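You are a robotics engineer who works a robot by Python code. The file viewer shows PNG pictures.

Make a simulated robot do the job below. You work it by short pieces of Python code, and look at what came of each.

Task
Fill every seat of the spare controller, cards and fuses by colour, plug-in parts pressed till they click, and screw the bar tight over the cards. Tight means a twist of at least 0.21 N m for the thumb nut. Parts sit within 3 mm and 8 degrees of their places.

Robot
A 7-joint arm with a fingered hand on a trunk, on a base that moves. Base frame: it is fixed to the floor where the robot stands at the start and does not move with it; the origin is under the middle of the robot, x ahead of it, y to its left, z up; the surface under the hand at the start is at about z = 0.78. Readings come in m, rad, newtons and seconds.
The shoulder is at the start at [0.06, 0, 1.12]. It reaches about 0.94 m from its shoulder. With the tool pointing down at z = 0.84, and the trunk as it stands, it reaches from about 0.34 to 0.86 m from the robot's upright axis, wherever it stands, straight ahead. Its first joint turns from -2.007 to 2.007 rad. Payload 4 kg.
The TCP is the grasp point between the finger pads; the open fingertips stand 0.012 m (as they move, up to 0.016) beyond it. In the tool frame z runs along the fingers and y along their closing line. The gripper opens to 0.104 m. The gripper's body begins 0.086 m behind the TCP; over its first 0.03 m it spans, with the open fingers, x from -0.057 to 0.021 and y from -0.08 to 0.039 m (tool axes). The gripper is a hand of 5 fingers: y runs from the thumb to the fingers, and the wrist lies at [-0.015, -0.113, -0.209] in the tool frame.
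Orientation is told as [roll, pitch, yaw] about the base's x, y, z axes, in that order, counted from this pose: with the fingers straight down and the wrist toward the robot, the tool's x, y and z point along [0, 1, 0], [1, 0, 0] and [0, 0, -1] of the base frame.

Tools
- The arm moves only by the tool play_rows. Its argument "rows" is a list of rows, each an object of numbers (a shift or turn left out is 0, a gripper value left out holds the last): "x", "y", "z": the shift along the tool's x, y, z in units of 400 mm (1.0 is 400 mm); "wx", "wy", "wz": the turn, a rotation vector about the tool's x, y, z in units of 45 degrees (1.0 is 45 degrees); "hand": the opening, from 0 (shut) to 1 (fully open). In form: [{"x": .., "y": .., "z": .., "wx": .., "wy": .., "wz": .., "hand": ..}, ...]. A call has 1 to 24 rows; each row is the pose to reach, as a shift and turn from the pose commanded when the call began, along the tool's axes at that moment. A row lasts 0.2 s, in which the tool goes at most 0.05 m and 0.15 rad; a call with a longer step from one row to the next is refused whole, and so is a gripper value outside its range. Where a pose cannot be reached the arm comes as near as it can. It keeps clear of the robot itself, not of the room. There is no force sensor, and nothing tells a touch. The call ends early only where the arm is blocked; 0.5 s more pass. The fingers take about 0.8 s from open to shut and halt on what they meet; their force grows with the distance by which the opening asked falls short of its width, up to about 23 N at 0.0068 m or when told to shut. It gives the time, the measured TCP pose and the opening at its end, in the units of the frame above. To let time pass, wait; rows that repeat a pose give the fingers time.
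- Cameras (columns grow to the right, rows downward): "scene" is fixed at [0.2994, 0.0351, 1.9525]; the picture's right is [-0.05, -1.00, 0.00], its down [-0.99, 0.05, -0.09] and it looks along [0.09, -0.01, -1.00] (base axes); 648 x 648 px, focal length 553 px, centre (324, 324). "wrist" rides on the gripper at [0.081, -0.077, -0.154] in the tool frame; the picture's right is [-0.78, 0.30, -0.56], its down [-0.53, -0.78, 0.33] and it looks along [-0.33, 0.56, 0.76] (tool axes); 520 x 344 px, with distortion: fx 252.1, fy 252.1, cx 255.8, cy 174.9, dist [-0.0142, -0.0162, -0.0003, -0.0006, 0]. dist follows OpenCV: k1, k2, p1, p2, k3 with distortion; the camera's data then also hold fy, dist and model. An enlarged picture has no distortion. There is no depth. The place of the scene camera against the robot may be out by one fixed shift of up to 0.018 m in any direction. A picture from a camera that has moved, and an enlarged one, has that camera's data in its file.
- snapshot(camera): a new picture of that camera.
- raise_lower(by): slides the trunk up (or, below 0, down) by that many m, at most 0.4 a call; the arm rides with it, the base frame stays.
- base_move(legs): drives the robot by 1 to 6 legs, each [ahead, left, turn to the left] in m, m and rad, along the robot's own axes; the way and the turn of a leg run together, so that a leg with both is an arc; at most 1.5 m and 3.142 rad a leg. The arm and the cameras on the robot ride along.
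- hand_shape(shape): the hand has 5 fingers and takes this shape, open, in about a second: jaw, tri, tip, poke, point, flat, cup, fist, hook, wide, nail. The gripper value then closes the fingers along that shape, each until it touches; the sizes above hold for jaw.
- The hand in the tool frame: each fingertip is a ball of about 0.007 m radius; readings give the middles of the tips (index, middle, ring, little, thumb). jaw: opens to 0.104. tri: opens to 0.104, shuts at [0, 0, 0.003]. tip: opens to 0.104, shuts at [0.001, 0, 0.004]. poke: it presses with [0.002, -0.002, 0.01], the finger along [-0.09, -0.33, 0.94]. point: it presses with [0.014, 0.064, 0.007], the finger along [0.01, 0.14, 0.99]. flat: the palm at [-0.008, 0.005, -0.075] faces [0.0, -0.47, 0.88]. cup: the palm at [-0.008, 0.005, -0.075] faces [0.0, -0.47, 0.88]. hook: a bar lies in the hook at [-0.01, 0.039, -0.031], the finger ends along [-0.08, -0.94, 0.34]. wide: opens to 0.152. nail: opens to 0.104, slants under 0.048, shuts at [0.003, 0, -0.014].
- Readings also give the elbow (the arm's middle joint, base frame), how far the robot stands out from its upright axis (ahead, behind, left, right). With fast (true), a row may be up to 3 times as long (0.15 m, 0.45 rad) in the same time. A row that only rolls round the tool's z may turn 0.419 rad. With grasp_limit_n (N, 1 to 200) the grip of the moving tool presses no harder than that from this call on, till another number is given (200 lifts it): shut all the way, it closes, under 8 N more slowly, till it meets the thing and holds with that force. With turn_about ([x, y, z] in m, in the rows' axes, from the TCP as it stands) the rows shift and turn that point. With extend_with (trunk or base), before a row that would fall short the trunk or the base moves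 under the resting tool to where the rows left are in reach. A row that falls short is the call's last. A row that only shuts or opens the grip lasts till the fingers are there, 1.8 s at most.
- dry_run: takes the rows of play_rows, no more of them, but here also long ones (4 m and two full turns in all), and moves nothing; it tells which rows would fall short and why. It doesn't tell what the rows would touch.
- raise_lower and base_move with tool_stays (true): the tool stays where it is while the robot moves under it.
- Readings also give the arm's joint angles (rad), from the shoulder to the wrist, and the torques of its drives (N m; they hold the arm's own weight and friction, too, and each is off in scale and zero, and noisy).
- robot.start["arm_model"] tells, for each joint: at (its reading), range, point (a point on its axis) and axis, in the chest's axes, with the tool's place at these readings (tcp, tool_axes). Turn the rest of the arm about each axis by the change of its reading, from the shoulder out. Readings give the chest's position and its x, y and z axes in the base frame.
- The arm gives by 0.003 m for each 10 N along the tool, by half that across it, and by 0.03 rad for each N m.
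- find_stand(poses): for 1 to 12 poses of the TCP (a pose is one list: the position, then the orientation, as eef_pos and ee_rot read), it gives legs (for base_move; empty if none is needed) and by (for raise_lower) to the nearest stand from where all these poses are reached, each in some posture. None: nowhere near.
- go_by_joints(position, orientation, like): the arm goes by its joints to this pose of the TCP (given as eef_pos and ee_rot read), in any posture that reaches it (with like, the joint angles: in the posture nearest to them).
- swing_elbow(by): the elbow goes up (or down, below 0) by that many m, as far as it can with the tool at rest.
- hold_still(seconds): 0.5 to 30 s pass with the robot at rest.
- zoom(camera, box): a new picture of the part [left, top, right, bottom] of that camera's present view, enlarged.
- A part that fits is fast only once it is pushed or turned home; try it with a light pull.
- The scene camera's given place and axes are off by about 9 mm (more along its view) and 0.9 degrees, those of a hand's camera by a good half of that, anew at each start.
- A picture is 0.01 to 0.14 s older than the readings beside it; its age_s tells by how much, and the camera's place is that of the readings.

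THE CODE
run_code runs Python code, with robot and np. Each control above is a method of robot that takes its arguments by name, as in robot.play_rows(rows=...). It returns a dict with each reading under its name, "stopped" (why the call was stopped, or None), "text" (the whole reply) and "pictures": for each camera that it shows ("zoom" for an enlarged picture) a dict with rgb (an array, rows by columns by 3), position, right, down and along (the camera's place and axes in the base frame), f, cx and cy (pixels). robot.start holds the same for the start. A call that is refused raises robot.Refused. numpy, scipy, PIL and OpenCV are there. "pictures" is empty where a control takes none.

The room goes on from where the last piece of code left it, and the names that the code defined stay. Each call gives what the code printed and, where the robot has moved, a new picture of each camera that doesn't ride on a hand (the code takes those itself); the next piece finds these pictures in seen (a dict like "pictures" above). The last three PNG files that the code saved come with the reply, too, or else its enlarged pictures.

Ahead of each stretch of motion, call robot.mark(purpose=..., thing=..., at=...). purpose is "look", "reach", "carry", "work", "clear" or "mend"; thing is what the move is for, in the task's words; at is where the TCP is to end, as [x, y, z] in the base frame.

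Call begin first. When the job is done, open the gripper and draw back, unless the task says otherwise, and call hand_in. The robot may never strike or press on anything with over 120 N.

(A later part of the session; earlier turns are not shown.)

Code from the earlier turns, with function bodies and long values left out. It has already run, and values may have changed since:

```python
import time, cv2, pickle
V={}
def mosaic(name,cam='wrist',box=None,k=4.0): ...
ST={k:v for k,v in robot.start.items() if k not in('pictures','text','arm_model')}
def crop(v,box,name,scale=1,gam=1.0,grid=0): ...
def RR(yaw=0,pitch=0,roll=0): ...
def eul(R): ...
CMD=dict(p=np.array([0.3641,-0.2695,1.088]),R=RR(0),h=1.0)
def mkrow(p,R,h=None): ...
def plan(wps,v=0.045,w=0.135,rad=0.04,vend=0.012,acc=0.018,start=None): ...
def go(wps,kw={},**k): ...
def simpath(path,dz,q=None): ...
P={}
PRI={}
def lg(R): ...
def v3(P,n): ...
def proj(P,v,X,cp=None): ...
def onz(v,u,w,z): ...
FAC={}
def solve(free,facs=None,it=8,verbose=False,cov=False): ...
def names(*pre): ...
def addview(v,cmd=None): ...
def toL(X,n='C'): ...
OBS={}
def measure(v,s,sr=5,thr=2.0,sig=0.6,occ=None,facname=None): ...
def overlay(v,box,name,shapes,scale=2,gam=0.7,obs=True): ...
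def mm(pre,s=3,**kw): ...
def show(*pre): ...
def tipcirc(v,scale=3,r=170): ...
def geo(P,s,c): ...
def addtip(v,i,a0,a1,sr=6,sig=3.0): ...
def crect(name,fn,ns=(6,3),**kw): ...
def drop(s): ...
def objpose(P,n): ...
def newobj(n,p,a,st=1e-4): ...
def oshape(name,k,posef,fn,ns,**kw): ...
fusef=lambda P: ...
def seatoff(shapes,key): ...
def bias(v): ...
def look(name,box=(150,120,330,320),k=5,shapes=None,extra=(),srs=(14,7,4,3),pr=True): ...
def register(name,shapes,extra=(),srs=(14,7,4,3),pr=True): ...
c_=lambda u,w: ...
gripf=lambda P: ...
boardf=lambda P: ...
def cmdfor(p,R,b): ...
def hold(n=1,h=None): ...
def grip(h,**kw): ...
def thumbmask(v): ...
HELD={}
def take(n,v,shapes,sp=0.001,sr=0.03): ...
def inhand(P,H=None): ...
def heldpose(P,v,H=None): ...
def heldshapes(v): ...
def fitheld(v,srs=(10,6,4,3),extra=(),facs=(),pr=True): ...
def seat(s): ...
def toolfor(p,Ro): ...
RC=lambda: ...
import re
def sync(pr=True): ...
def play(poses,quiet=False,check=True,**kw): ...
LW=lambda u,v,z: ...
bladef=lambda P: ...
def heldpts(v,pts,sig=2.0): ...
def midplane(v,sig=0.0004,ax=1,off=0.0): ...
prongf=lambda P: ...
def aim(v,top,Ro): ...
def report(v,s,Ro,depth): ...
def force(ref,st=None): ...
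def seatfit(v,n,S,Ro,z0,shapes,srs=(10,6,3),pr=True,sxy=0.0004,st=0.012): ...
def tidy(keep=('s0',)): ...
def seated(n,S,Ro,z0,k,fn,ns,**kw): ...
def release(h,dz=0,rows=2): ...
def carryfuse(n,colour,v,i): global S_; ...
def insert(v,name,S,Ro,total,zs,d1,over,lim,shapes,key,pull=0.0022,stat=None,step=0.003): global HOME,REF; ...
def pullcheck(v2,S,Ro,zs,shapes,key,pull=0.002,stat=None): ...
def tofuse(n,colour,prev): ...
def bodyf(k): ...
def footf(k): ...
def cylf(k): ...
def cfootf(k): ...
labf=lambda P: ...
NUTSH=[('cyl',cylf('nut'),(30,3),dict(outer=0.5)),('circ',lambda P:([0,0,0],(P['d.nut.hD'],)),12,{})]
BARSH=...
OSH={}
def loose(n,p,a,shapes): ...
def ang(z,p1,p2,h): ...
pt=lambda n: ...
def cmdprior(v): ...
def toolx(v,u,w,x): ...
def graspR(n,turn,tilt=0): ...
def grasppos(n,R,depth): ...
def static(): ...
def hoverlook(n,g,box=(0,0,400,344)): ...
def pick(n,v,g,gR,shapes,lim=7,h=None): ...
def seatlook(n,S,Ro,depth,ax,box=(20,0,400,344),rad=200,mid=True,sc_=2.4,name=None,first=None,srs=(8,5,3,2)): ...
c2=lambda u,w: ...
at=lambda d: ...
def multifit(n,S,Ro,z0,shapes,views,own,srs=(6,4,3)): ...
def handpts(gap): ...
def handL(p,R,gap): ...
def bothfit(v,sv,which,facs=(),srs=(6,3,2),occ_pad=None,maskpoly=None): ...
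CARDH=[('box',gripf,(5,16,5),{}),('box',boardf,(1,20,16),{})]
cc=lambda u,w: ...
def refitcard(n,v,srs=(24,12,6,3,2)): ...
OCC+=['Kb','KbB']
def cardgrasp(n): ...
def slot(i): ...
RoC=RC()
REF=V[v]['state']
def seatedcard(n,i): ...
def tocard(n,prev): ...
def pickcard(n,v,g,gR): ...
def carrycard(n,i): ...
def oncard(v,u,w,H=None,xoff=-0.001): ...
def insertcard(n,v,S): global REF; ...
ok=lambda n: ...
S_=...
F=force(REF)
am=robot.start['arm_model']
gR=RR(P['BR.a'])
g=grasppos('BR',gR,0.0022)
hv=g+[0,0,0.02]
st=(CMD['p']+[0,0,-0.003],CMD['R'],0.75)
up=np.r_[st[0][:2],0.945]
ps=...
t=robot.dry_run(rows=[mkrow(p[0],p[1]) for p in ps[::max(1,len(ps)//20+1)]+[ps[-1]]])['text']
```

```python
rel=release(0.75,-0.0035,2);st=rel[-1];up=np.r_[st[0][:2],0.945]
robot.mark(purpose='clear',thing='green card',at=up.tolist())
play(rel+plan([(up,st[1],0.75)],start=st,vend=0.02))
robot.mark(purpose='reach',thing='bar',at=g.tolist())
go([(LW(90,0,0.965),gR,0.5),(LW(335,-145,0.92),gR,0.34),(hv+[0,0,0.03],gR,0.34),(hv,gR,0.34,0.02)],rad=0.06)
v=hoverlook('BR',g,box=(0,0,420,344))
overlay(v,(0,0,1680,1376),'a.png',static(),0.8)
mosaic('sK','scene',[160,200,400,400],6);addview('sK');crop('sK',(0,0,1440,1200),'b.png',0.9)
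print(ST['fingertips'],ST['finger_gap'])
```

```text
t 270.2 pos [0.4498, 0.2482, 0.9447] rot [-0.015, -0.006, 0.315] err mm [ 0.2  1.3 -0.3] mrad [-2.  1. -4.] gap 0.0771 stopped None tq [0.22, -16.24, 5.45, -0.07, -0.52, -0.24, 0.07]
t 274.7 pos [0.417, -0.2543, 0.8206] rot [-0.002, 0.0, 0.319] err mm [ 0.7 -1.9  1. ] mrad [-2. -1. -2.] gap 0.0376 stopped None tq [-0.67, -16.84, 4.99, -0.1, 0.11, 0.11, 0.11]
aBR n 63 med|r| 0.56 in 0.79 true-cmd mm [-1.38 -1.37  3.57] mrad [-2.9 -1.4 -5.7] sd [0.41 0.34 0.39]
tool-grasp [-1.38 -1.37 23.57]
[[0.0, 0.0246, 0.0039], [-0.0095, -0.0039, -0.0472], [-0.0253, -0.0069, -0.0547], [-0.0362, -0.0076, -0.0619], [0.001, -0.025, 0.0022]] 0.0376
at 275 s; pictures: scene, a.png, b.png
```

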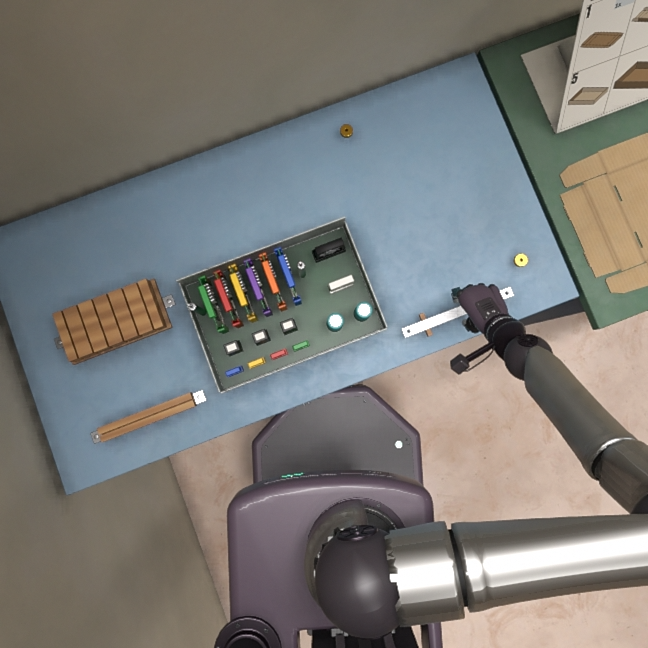

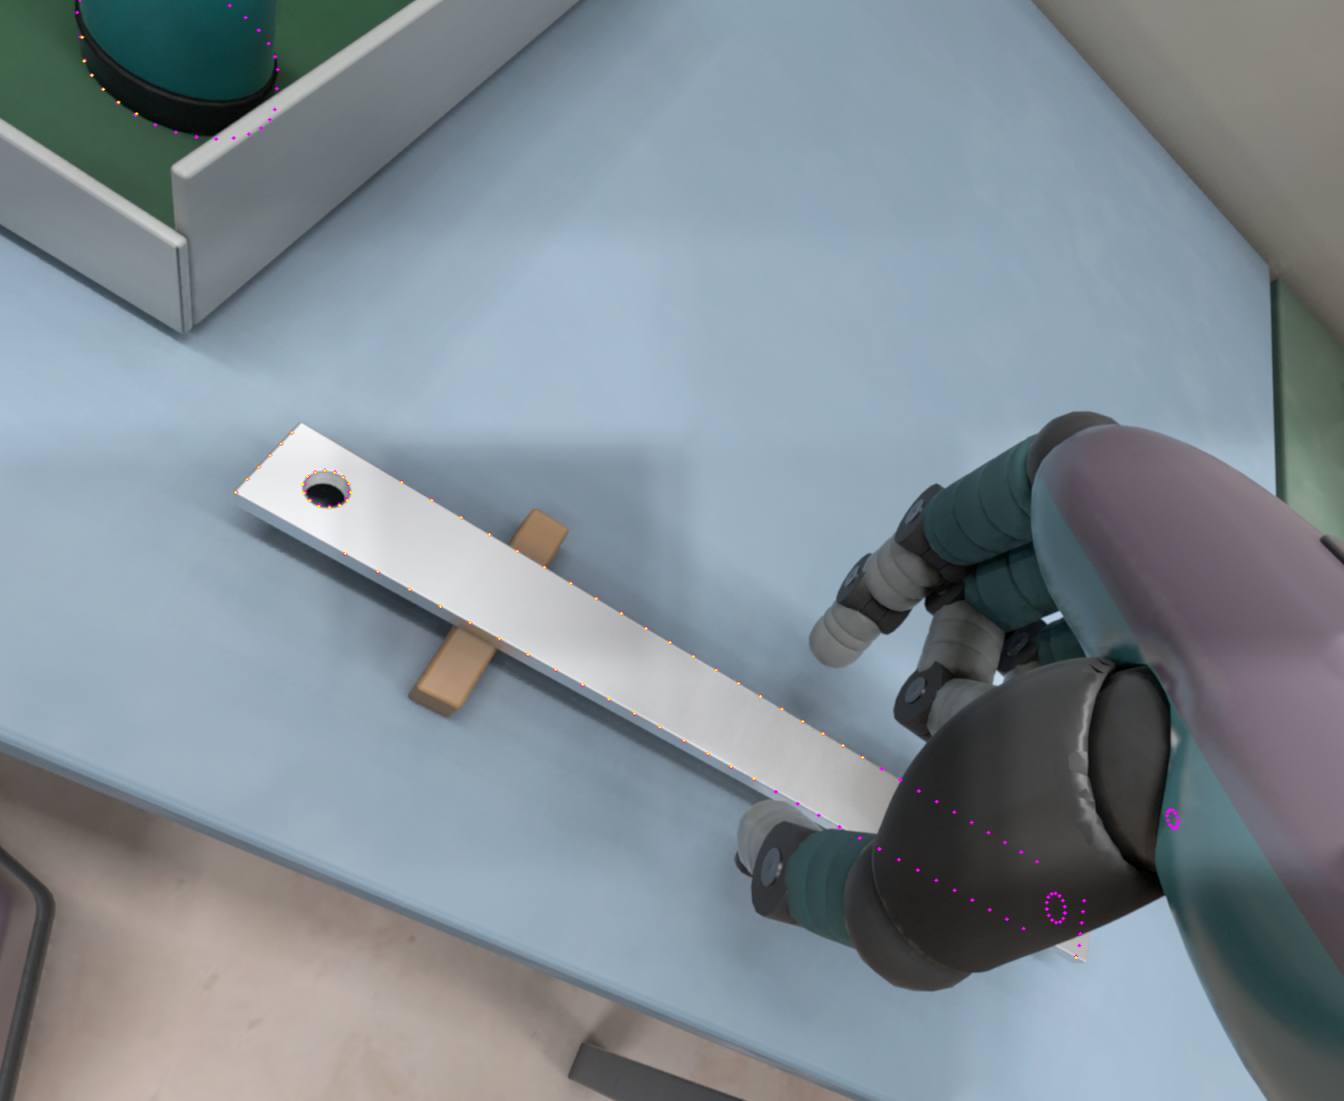

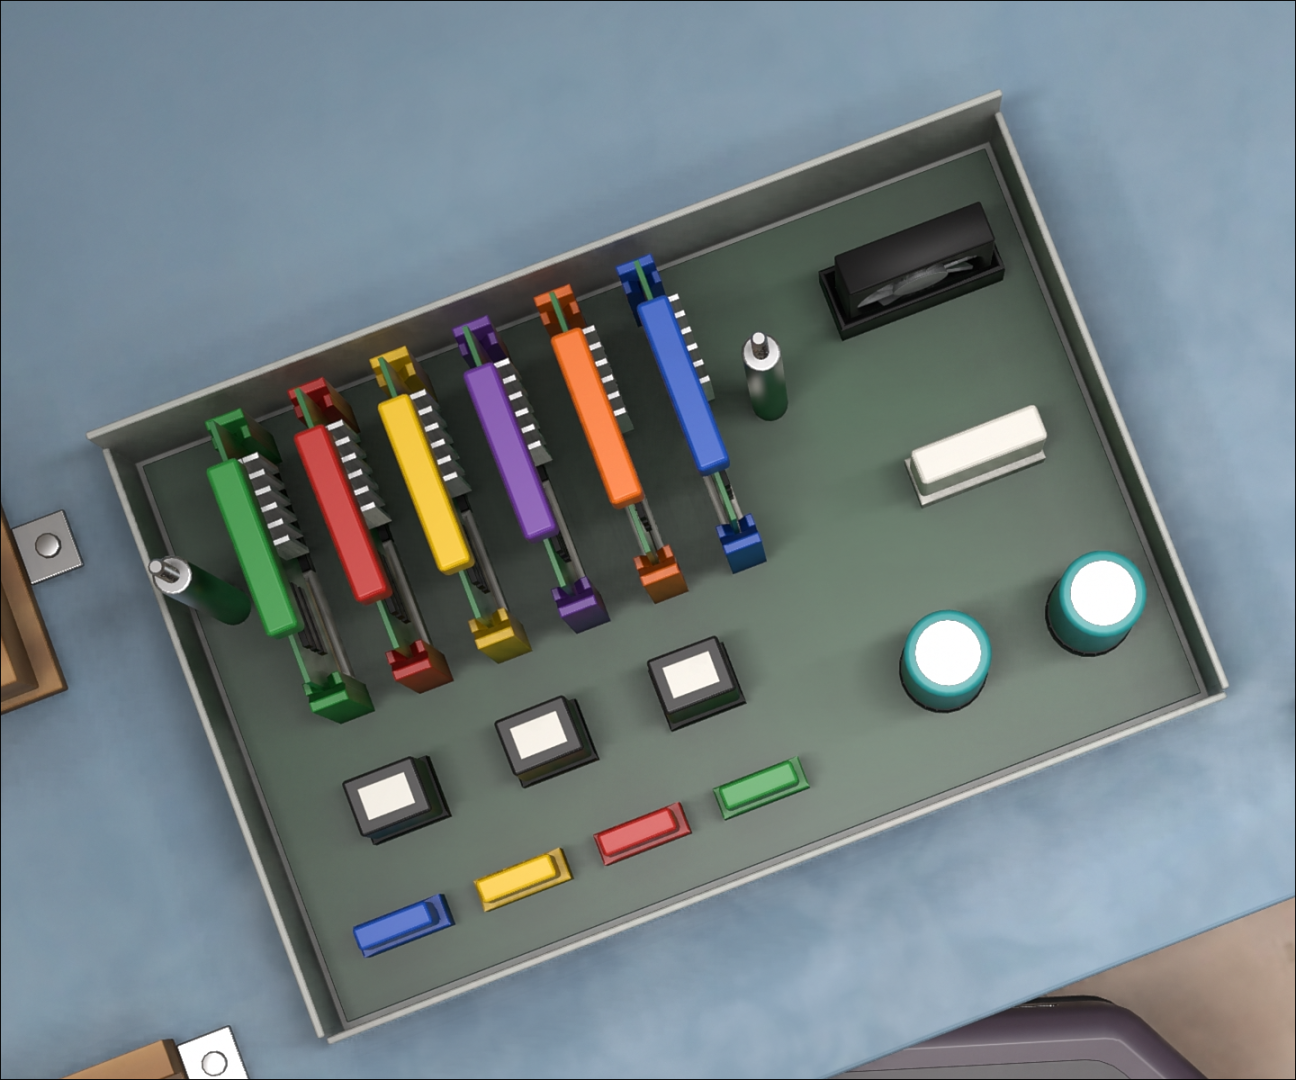

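```python
print([k for k in FAC if ':BR' in k]);print({k:PRI.get(k) for k in P if k.startswith('BR.') or k.startswith('d.bar')})
b=(270,500,700,930);crop('aBR',b,'a.png',2.6,0.8,20)
crop('aBR',(1250,1100,1420,1260),'b.png',4,0.8,20)
```

```text
['e:w0:BR', 'e:w0:BR_1', 'e:w0:BR_2', 'e:wA:BR', 'e:wA:BR_2', 'e:sA:BR', 'e:sA:BR_1', 'e:sA:BR_2', 'e:hR2:BR', 'e:hR2:BR_1', 'e:hR2:BR_2', 'e:hR1:BR', 'e:hR1:BR_1', 'e:hR1:BR_2', 'e:hC2:BR', 'e:hR3:BR', 'e:hR3:BR_1', 'e:hR3:BR_2', 'e:aBR:BR', 'e:aBR:BR_1']
{'d.bar.l': (0.246, 0.003), 'd.bar.w': (0.02, 0.003), 'd.bar.h': (0.003, 0.0003), 'd.bar.hs': (0.22, 0.003), 'd.bar.hD': (0.008, 0.003), 'BR.p0': (0.4165229254253594, 0.01), 'BR.p1': (-0.2518668250247015, 0.01), 'BR.p2': (0.7974782215420764, 0.01), 'BR.a': (0.3207649875865859, 0.2), 'BR.rx': (0.0, 0.0001), 'BR.ry': (0.0, 0.0001)}
at 275 s; pictures: a.png, b.png
```

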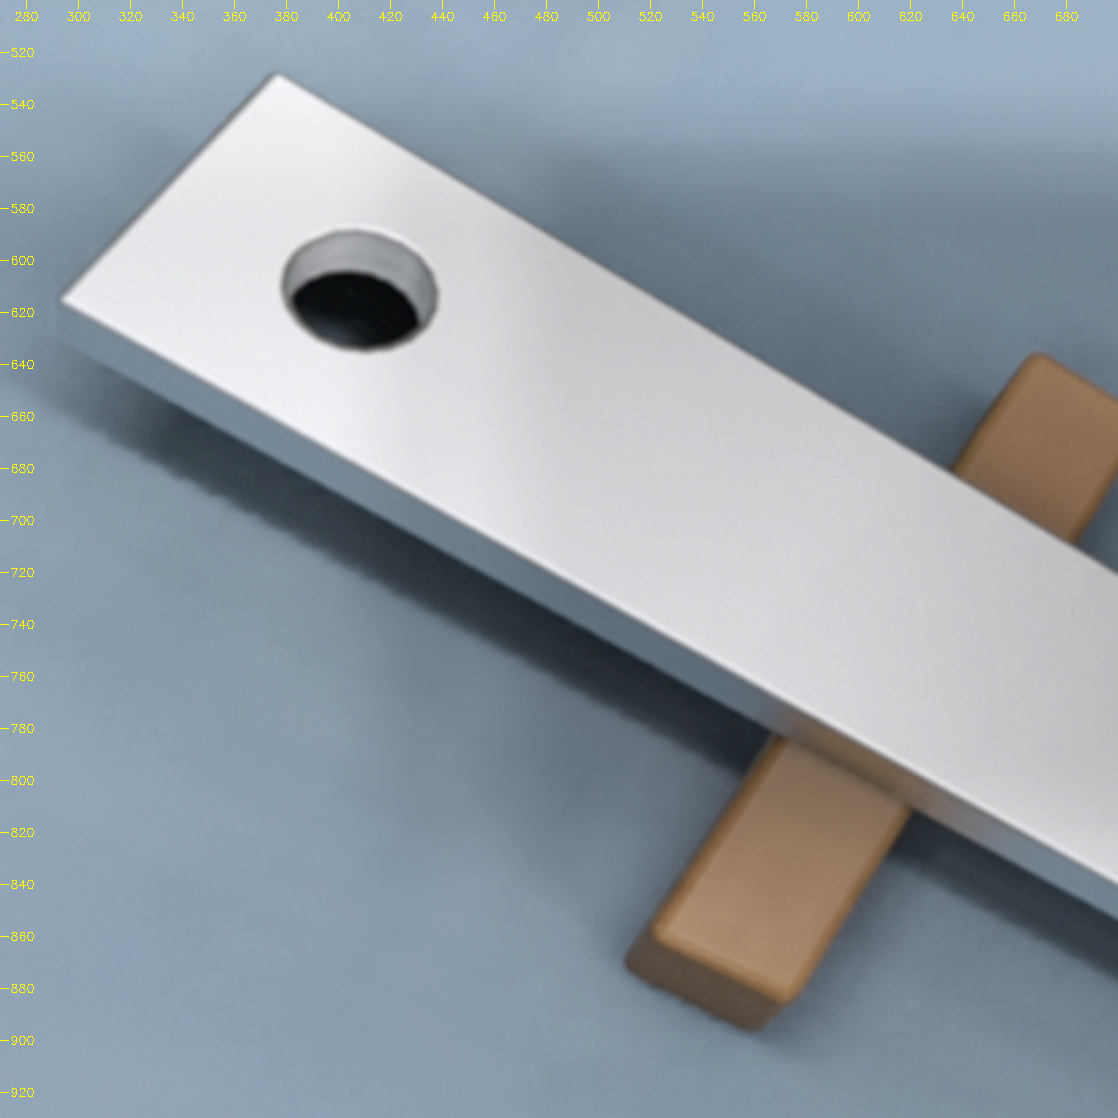

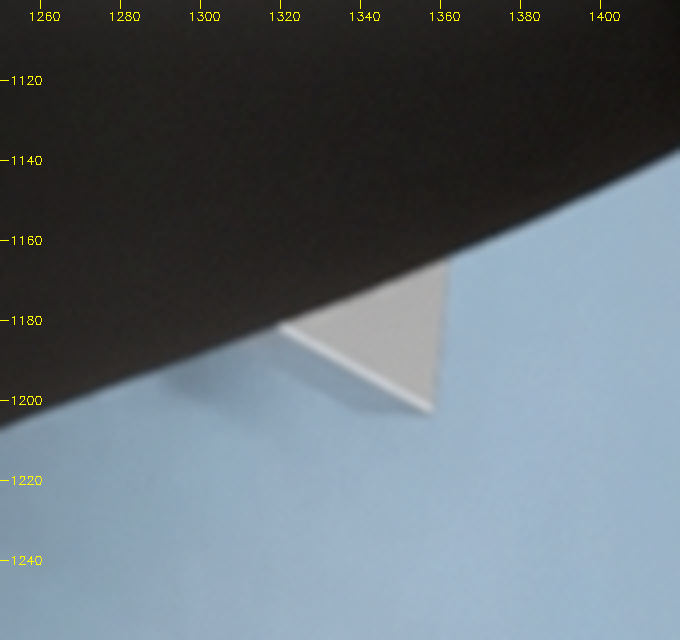

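```python
P['d.bar.h']=0.0001;PRI['d.bar.h']=(0.0001,1e-6)
vs=[v_ for v_ in['w0','wA','sA','hR2','hR1','hR3','aBR','s0'] if v_ in V];print(vs)
for k in list(FAC):
    if re.search(r':BR(_\d)?$',k): FAC.pop(k)
mk=V['aBR']['mask'].copy();V['aBR']['mask'][1185:1230,1325:1400]=False
for sr in(6,4,3):
    cnt={v_:sum(measure(v_,s,sr) for s in OSH['BR']) for v_ in vs}
    fk=[k for k in FAC if re.search(r':BR(_\d)?$',k)]+[k for k in FAC if k.startswith('e:aBR:') and 'BR' not in k[6:]]+['pose:aBR']
    sd=solve(names('BR.')+['d.bar.l','d.bar.w','d.bar.hs','d.bar.hD']+names('aBR.'),fk,it=6,cov=True)
print(cnt,v3(P,'BR.p'),v3(sd,'BR.p')*1000,P['BR.a'],{k:round(P[k]*1000,2) for k in P if k.startswith('d.bar')},bias('aBR'))
for k in fk:
    if k in OBS: r=FAC[k][0](P)*OBS[k][3];print(k,len(r),np.median(np.abs(r)).round(2))
zt=P['BR.p2']
A=onz('aBR',406,588,zt)
for dz in(0.004,0.005,0.006,0.007): print(dz,proj(P,'aBR',np.array([A-[0,0,dz]])))
A=onz('aBR',522,858,0.788)
for zz in(0.786,0.788,0.79): print(zz,proj(P,'aBR',np.array([onz('aBR',522,858,zz)*[1,1,0]+[0,0,0.78]])))
overlay('aBR',(200,400,1400,1300),'a.png',static(),1.1)
```

```text
['w0', 'wA', 'sA', 'hR2', 'hR1', 'hR3', 'aBR', 's0']
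{'w0': 100, 'wA': 60, 'sA': 99, 'hR2': 75, 'hR1': 78, 'hR3': 100, 'aBR': 57, 's0': 97} [ 0.4162 -0.2522  0.7975] [0.013  0.0256 0.0276] 0.3207529863151019 {'d.bar.l': np.float64(243.78), 'd.bar.w': np.float64(19.47), 'd.bar.h': 0.1, 'd.bar.hs': np.float64(220.46), 'd.bar.hD': np.float64(7.97)} (array([-0.0006, -0.0007,  0.0014]), array([-0.0003, -0.0006, -0.005 ]))
e:w0:BR 72 0.07
e:w0:BR_1 14 0.31
e:w0:BR_2 14 0.18
e:wA:BR 46 0.08
e:wA:BR_2 14 0.67
e:sA:BR 71 0.04
e:sA:BR_1 14 0.09
e:sA:BR_2 14 0.08
e:hR2:BR 53 0.19
e:hR2:BR_1 8 0.46
e:hR2:BR_2 14 0.54
e:hR1:BR 58 0.3
e:hR1:BR_1 6 0.76
e:hR1:BR_2 14 0.55
e:hR3:BR 72 0.23
e:hR3:BR_1 14 0.56
e:hR3:BR_2 14 0.81
e:aBR:BR 43 0.07
e:aBR:BR_1 14 0.89
e:s0:BR 69 0.03
e:s0:BR_1 14 0.11
e:s0:BR_2 14 0.09
e:aBR:cs1 6 0.13
0.004 [[403.74   598.0809]]
0.005 [[403.1878 600.5442]]
0.006 [[402.6406 602.9852]]
0.007 [[402.0982 605.4043]]
0.786 [[515.757  865.3927]]
0.788 [[513.661  867.8747]]
0.79 [[511.5574 870.3658]]
at 275 s; pictures: a.png
```

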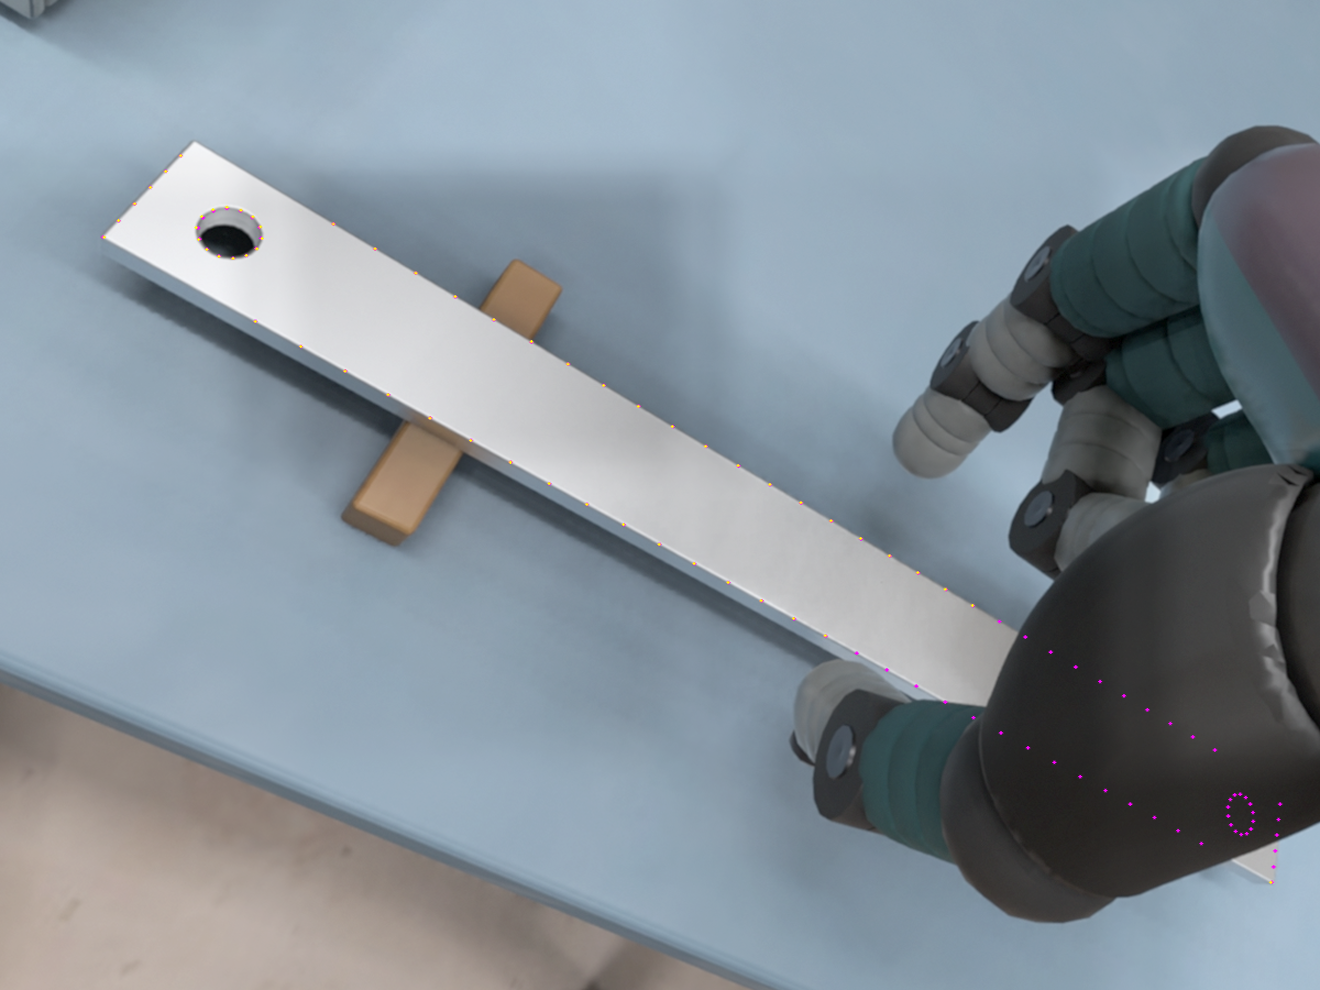

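```python
gR=RR(P['BR.a']);g=grasppos('BR',gR,0.003)+gR@[0,0.0003,0]
r=pick('BR','aBR',g,gR,BARSH,10);print(ST['finger_gap'])
for s in OSH['BR']:
    if s in OCC: OCC.remove(s)
v='gBR';look(v,(0,0,420,344),4,static());hs=fitheld(v,srs=(10,6,3,2))
overlay(v,(200,300,1400,1300),'b.png',hs,1.1,0.8)
```

```text
t 275.6 pos [0.4184, -0.2514, 0.7974] rot [0.002, 0.002, 0.327] err mm [1.2 0.3 0.3] mrad [1. 2. 1.] gap 0.0376 stopped None tq [-0.46, -17.1, 5.01, 0.1, 0.03, 0.0, 0.05]
t 277.2 pos [0.4184, -0.2516, 0.7974] rot [0.0, 0.002, 0.327] err mm [1.2 0.1 0.3] mrad [-1.  1.  1.] gap 0.0183 stopped None tq [0.0, -17.21, 5.27, 0.53, 0.07, 0.12, 0.09]
tips [0.0013, 0.0129, 0.0039] [-0.0091, -0.0036, -0.0497] [-0.0005, -0.0173, 0.002]
0.0183
gBR n 0 med|r| 0.00 in 1.00 true-cmd mm [ 0.26 -0.12 -1.26] mrad [-0.2  0.8 -0.1] sd [4988.67 5539.97 3360.87]
held n 52 med|r| 0.19 in 0.92 p [-0.36 -1.65  0.37] r [ 1.  4. -8.] sd [0.12 0.35 0.75] [9. 5. 3.]
at 277 s; pictures: scene, b.png
```

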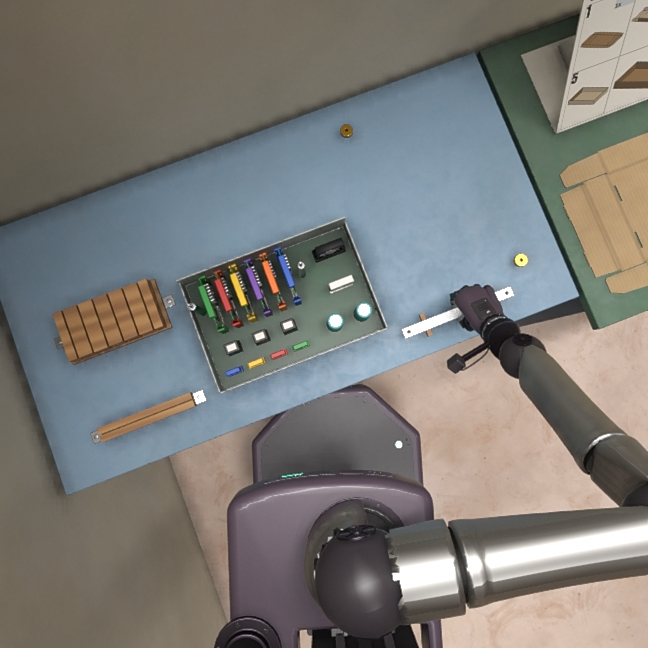

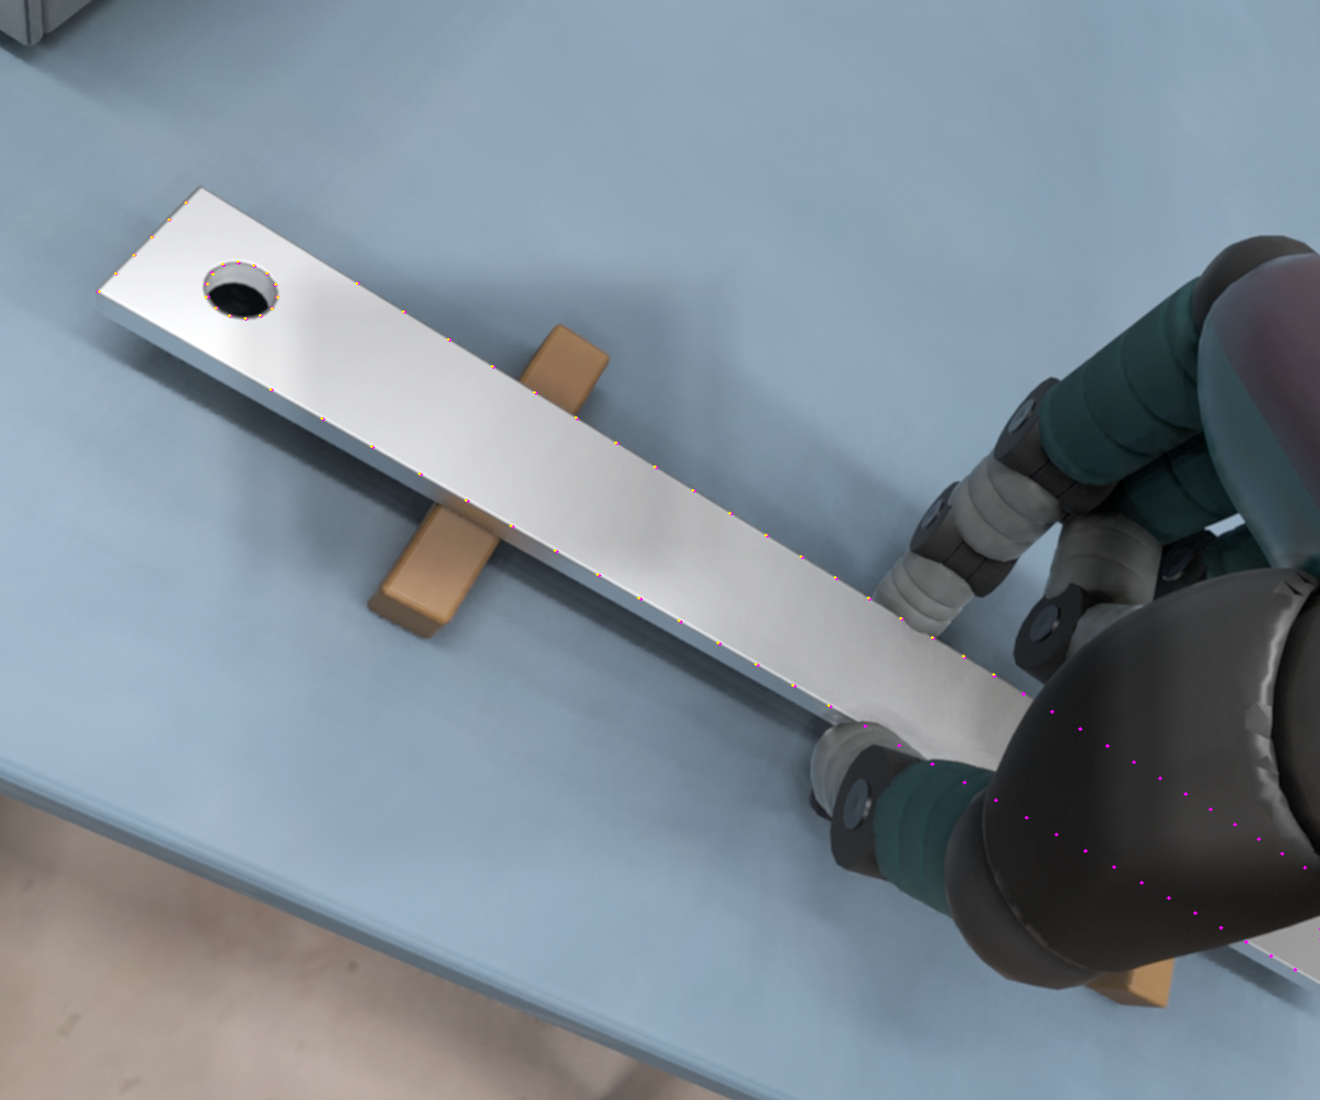

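```python
overlay(v,(1100,900,1680,1376),'b.png',hs,2,0.8)
o,R=heldpose(P,v);print(proj(P,v,np.array([o+R@[x,0,0] for x in(-0.11,0.11)])))
for k,fn,ns,kw in BARSH: print(k,fn(P),ns)
```

```text
[[ 421.9687  565.2599]
 [1411.9168 1151.5924]]
box ([0, 0, -5e-05], (np.float64(0.24377557413293713), np.float64(0.019474914062925588), 0.0001)) (30, 5, 1)
circ ([np.float64(-0.11023003628317003), 0, 0], (np.float64(0.007971135352732639),)) 14
circ ([np.float64(0.11023003628317003), 0, 0], (np.float64(0.007971135352732639),)) 14
at 277 s; pictures: b.png
```

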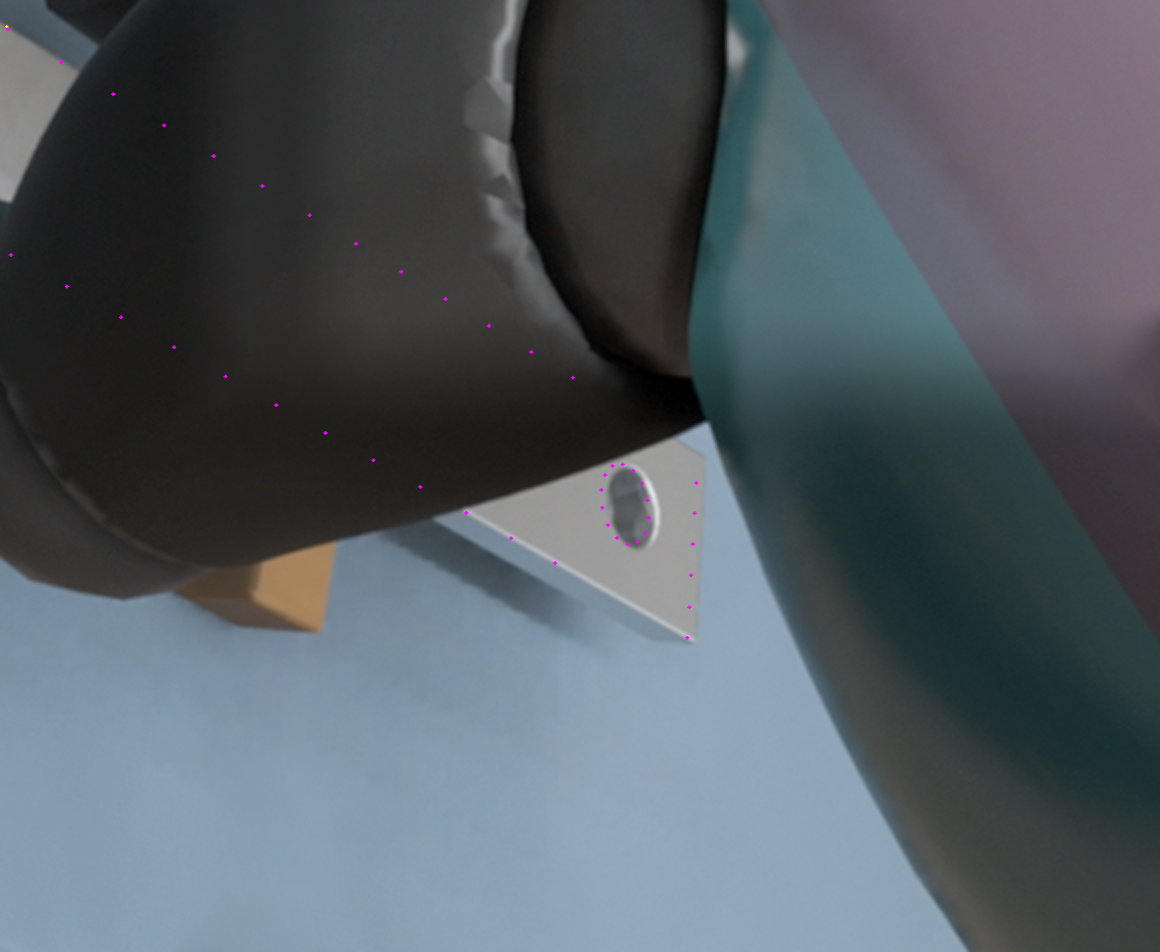

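```python
_tm=thumbmask
def thumbmask(v):
    m=_tm(v)
    if HELD.get('n')=='BR':
        q=V[v];k=q['f']/252.1;cv=lambda x:(np.array(x,float)/4-[255.8,174.9])*k+[q['cx'],q['cy']]
        mm=m.astype(np.uint8);cv2.fillPoly(mm,[cv([(1335,1158),(1395,1136),(1440,1122),(1456,1120),(1475,1180),(1490,1270),(1335,1270)]).astype(np.int32)],0);m=mm>0
    return m
hs=fitheld(v,srs=(6,3,2))
ST_=(seat('stud0')+seat('stud1'))/2;print(ST_,toL(seat('stud0')),toL(seat('stud1')),toL(seat('post0')),toL(seat('post1')))
robot.mark(purpose='carry',thing='bar',at=[ST_[0],ST_[1],0.901])
p0=CMD['p'].copy();R0=CMD['R'].copy()
go([(p0+[0,0,0.012],R0,0,0.008),(p0+[0,0,0.085],R0,0,0.03)],vend=0.02,kw=dict(grasp_limit_n=11))
print(force(V['gBR']['state']).round(2),ST['fingertips'])
v='lBR';look(v,(0,0,420,344),4,static());hs=fitheld(v,srs=(14,7,3,2))
overlay(v,(200,300,1600,1350),'b.png',hs,1.0,0.8)
```

```text
held n 75 med|r| 0.26 in 0.87 p [-0.33 -1.85 -0.06] r [ 2. -0. -5.] sd [0.1  0.08 0.16] [5. 2. 1.]
[0.4756 0.1702 0.9184] [-0.1398  0.0341  0.9184] [0.0803 0.0341 0.9184] [-0.1398  0.0341  0.8951] [0.0803 0.0341 0.8951]
t 278.8 pos [0.4176, -0.2514, 0.8844] rot [0.0, 0.002, 0.327] err mm [0.4 0.3 2.3] mrad [ -0.   2. 327.] gap 0.0174 stopped None tq [-0.91, -17.25, 5.14, -0.93, 0.18, 0.1, 0.13]
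[-1.42  0.34  1.2  -0.12 -0.08 -0.03] [[0.0014, 0.013, 0.0032], [-0.0088, -0.0027, -0.0595], [-0.0252, -0.0042, -0.0651], [-0.0364, -0.005, -0.0697], [-0.0004, -0.0177, 0.0029]]
lBR n 43 med|r| 0.43 in 0.88 true-cmd mm [0.15 0.13 0.56] mrad [ 0.9 -0.8 -1.5] sd [0.17 0.43 0.59]
held n 70 med|r| 0.24 in 0.76 p [-0.7  -1.95 -0.23] r [ 17.   8. -18.] sd [0.09 0.08 0.17] [5. 2. 1.]
at 279 s; pictures: scene, b.png
```

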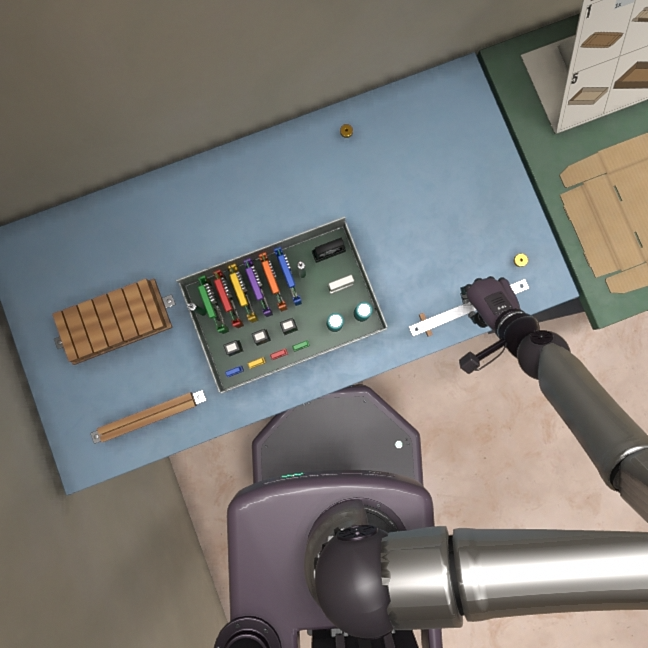

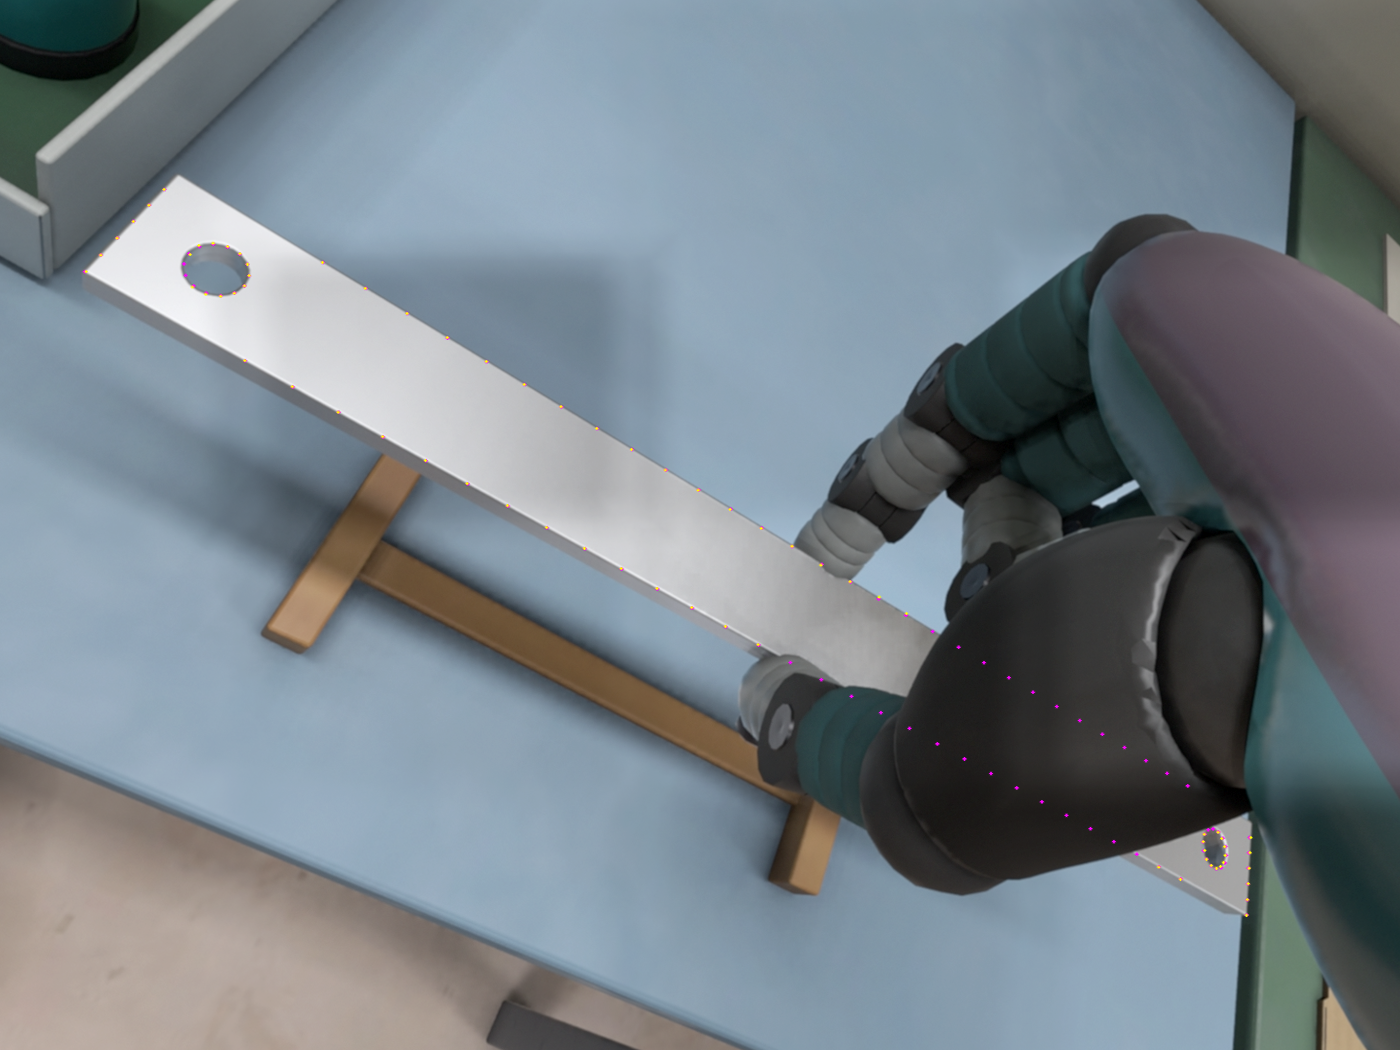

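```python
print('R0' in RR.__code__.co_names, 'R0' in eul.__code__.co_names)
R0=np.array([[0,1,0],[1,0,0],[0,0,-1.]]);print(eul(CMD['R']),ST['ee_rot'])
import types
used=set()
for k,f in list(globals().items()):
    if isinstance(f,types.FunctionType):
        import dis
        def gl(c):
            for i in dis.get_instructions(c):
                if i.opname=='LOAD_GLOBAL': used.add(i.argval)
            for x in c.co_consts:
                if isinstance(x,types.CodeType): gl(x)
        if f.__globals__ is globals(): gl(f.__code__)
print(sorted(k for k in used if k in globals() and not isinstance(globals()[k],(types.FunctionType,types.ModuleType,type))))
v='l2BR';look(v,(0,0,420,344),4,static());hs=fitheld(v,srs=(7,3,2))
```

```text
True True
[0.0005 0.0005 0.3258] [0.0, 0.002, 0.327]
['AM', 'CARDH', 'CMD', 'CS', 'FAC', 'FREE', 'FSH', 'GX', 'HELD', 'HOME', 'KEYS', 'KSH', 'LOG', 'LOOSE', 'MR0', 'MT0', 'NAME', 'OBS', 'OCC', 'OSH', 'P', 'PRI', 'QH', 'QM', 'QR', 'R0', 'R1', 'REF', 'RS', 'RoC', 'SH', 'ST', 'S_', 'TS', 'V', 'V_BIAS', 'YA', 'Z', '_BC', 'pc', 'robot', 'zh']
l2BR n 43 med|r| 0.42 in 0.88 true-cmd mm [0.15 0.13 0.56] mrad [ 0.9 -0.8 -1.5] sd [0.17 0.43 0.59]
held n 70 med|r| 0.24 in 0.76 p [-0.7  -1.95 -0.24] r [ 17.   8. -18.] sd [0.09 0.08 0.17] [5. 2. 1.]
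at 279 s; pictures: 2100_zoom.png, 2101_zoom.png, 2102_zoom.png
```

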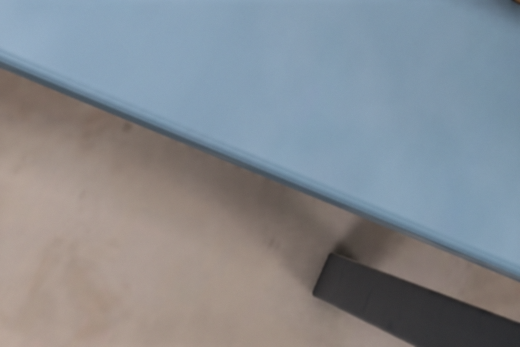

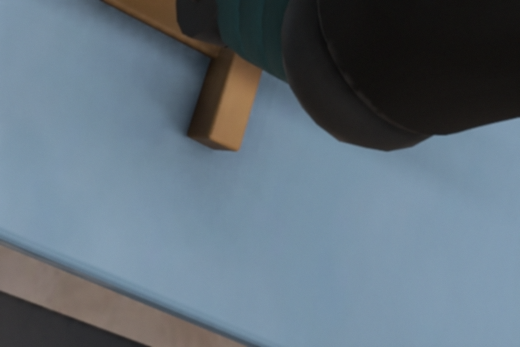

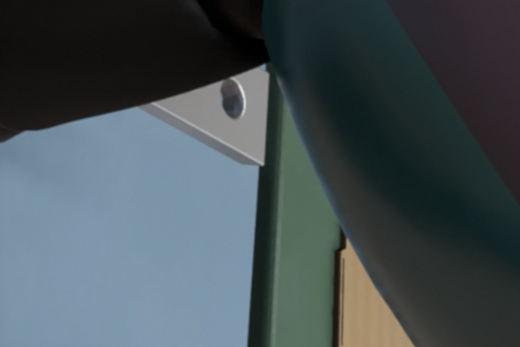

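```python
top=ST_+[0,0,0.011];pT,RT=toolfor(top,RoC);print(pT,eul(RT))
go([(LW(310,-135,0.958),None,0),(np.r_[pT[:2],0.958],RT,0),(pT,RT,0,0.015)],rad=0.04,v=0.04)
v='hBR';look(v,(0,0,420,344),4,static());hs=fitheld(v,srs=(10,6,3,2))
def barrep(v):
    o,R=heldpose(P,v)
    for s,x in(('stud0',-0.11023),('stud1',0.11023)):
        print(s,'hole bottom - stud top',((toL(o+R@[x,0,-0.006])-toL(seat(s)))*1000).round(2))
    print('rot',(RC().T@lg(R@RoC.T)*1000).round(1))
barrep(v);overlay(v,(200,300,1600,1350),'b.png',hs+['stud0','stud1','post0','post1'],1.0,0.8)
mosaic('sB','scene',[170,240,330,330],6);addview('sB');overlay('sB',(0,0,960,540),'a.png',hs+['stud0','stud1'],1.5,0.9)
```

```text
[0.4773 0.1715 0.9292] [-0.0074 -0.0169  0.3019]
t 283.0 pos [0.4783, 0.1712, 0.9291] rot [-0.01, -0.02, 0.299] err mm [ 1.  -0.3 -0.1] mrad [-2. -4. -3.] gap 0.0166 stopped None tq [0.23, -15.2, 5.3, -0.1, -0.73, -0.17, 0.1]
hBR n 183 med|r| 0.33 in 0.89 true-cmd mm [0.57 0.79 0.22] mrad [-3.2 -0.7 -3.3] sd [0.16 0.11 0.08]
held n 68 med|r| 0.16 in 0.85 p [ 0.17 -0.5   0.27] r [ 30.  18. -22.] sd [0.1  0.08 0.17] [5. 2. 1.]
stud0 hole bottom - stud top [-1.61  2.08  5.5 ]
stud1 hole bottom - stud top [-1.3   2.3   3.97]
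rot [-13.4   7.    1.1]
at 283 s; pictures: scene, b.png, a.png
```

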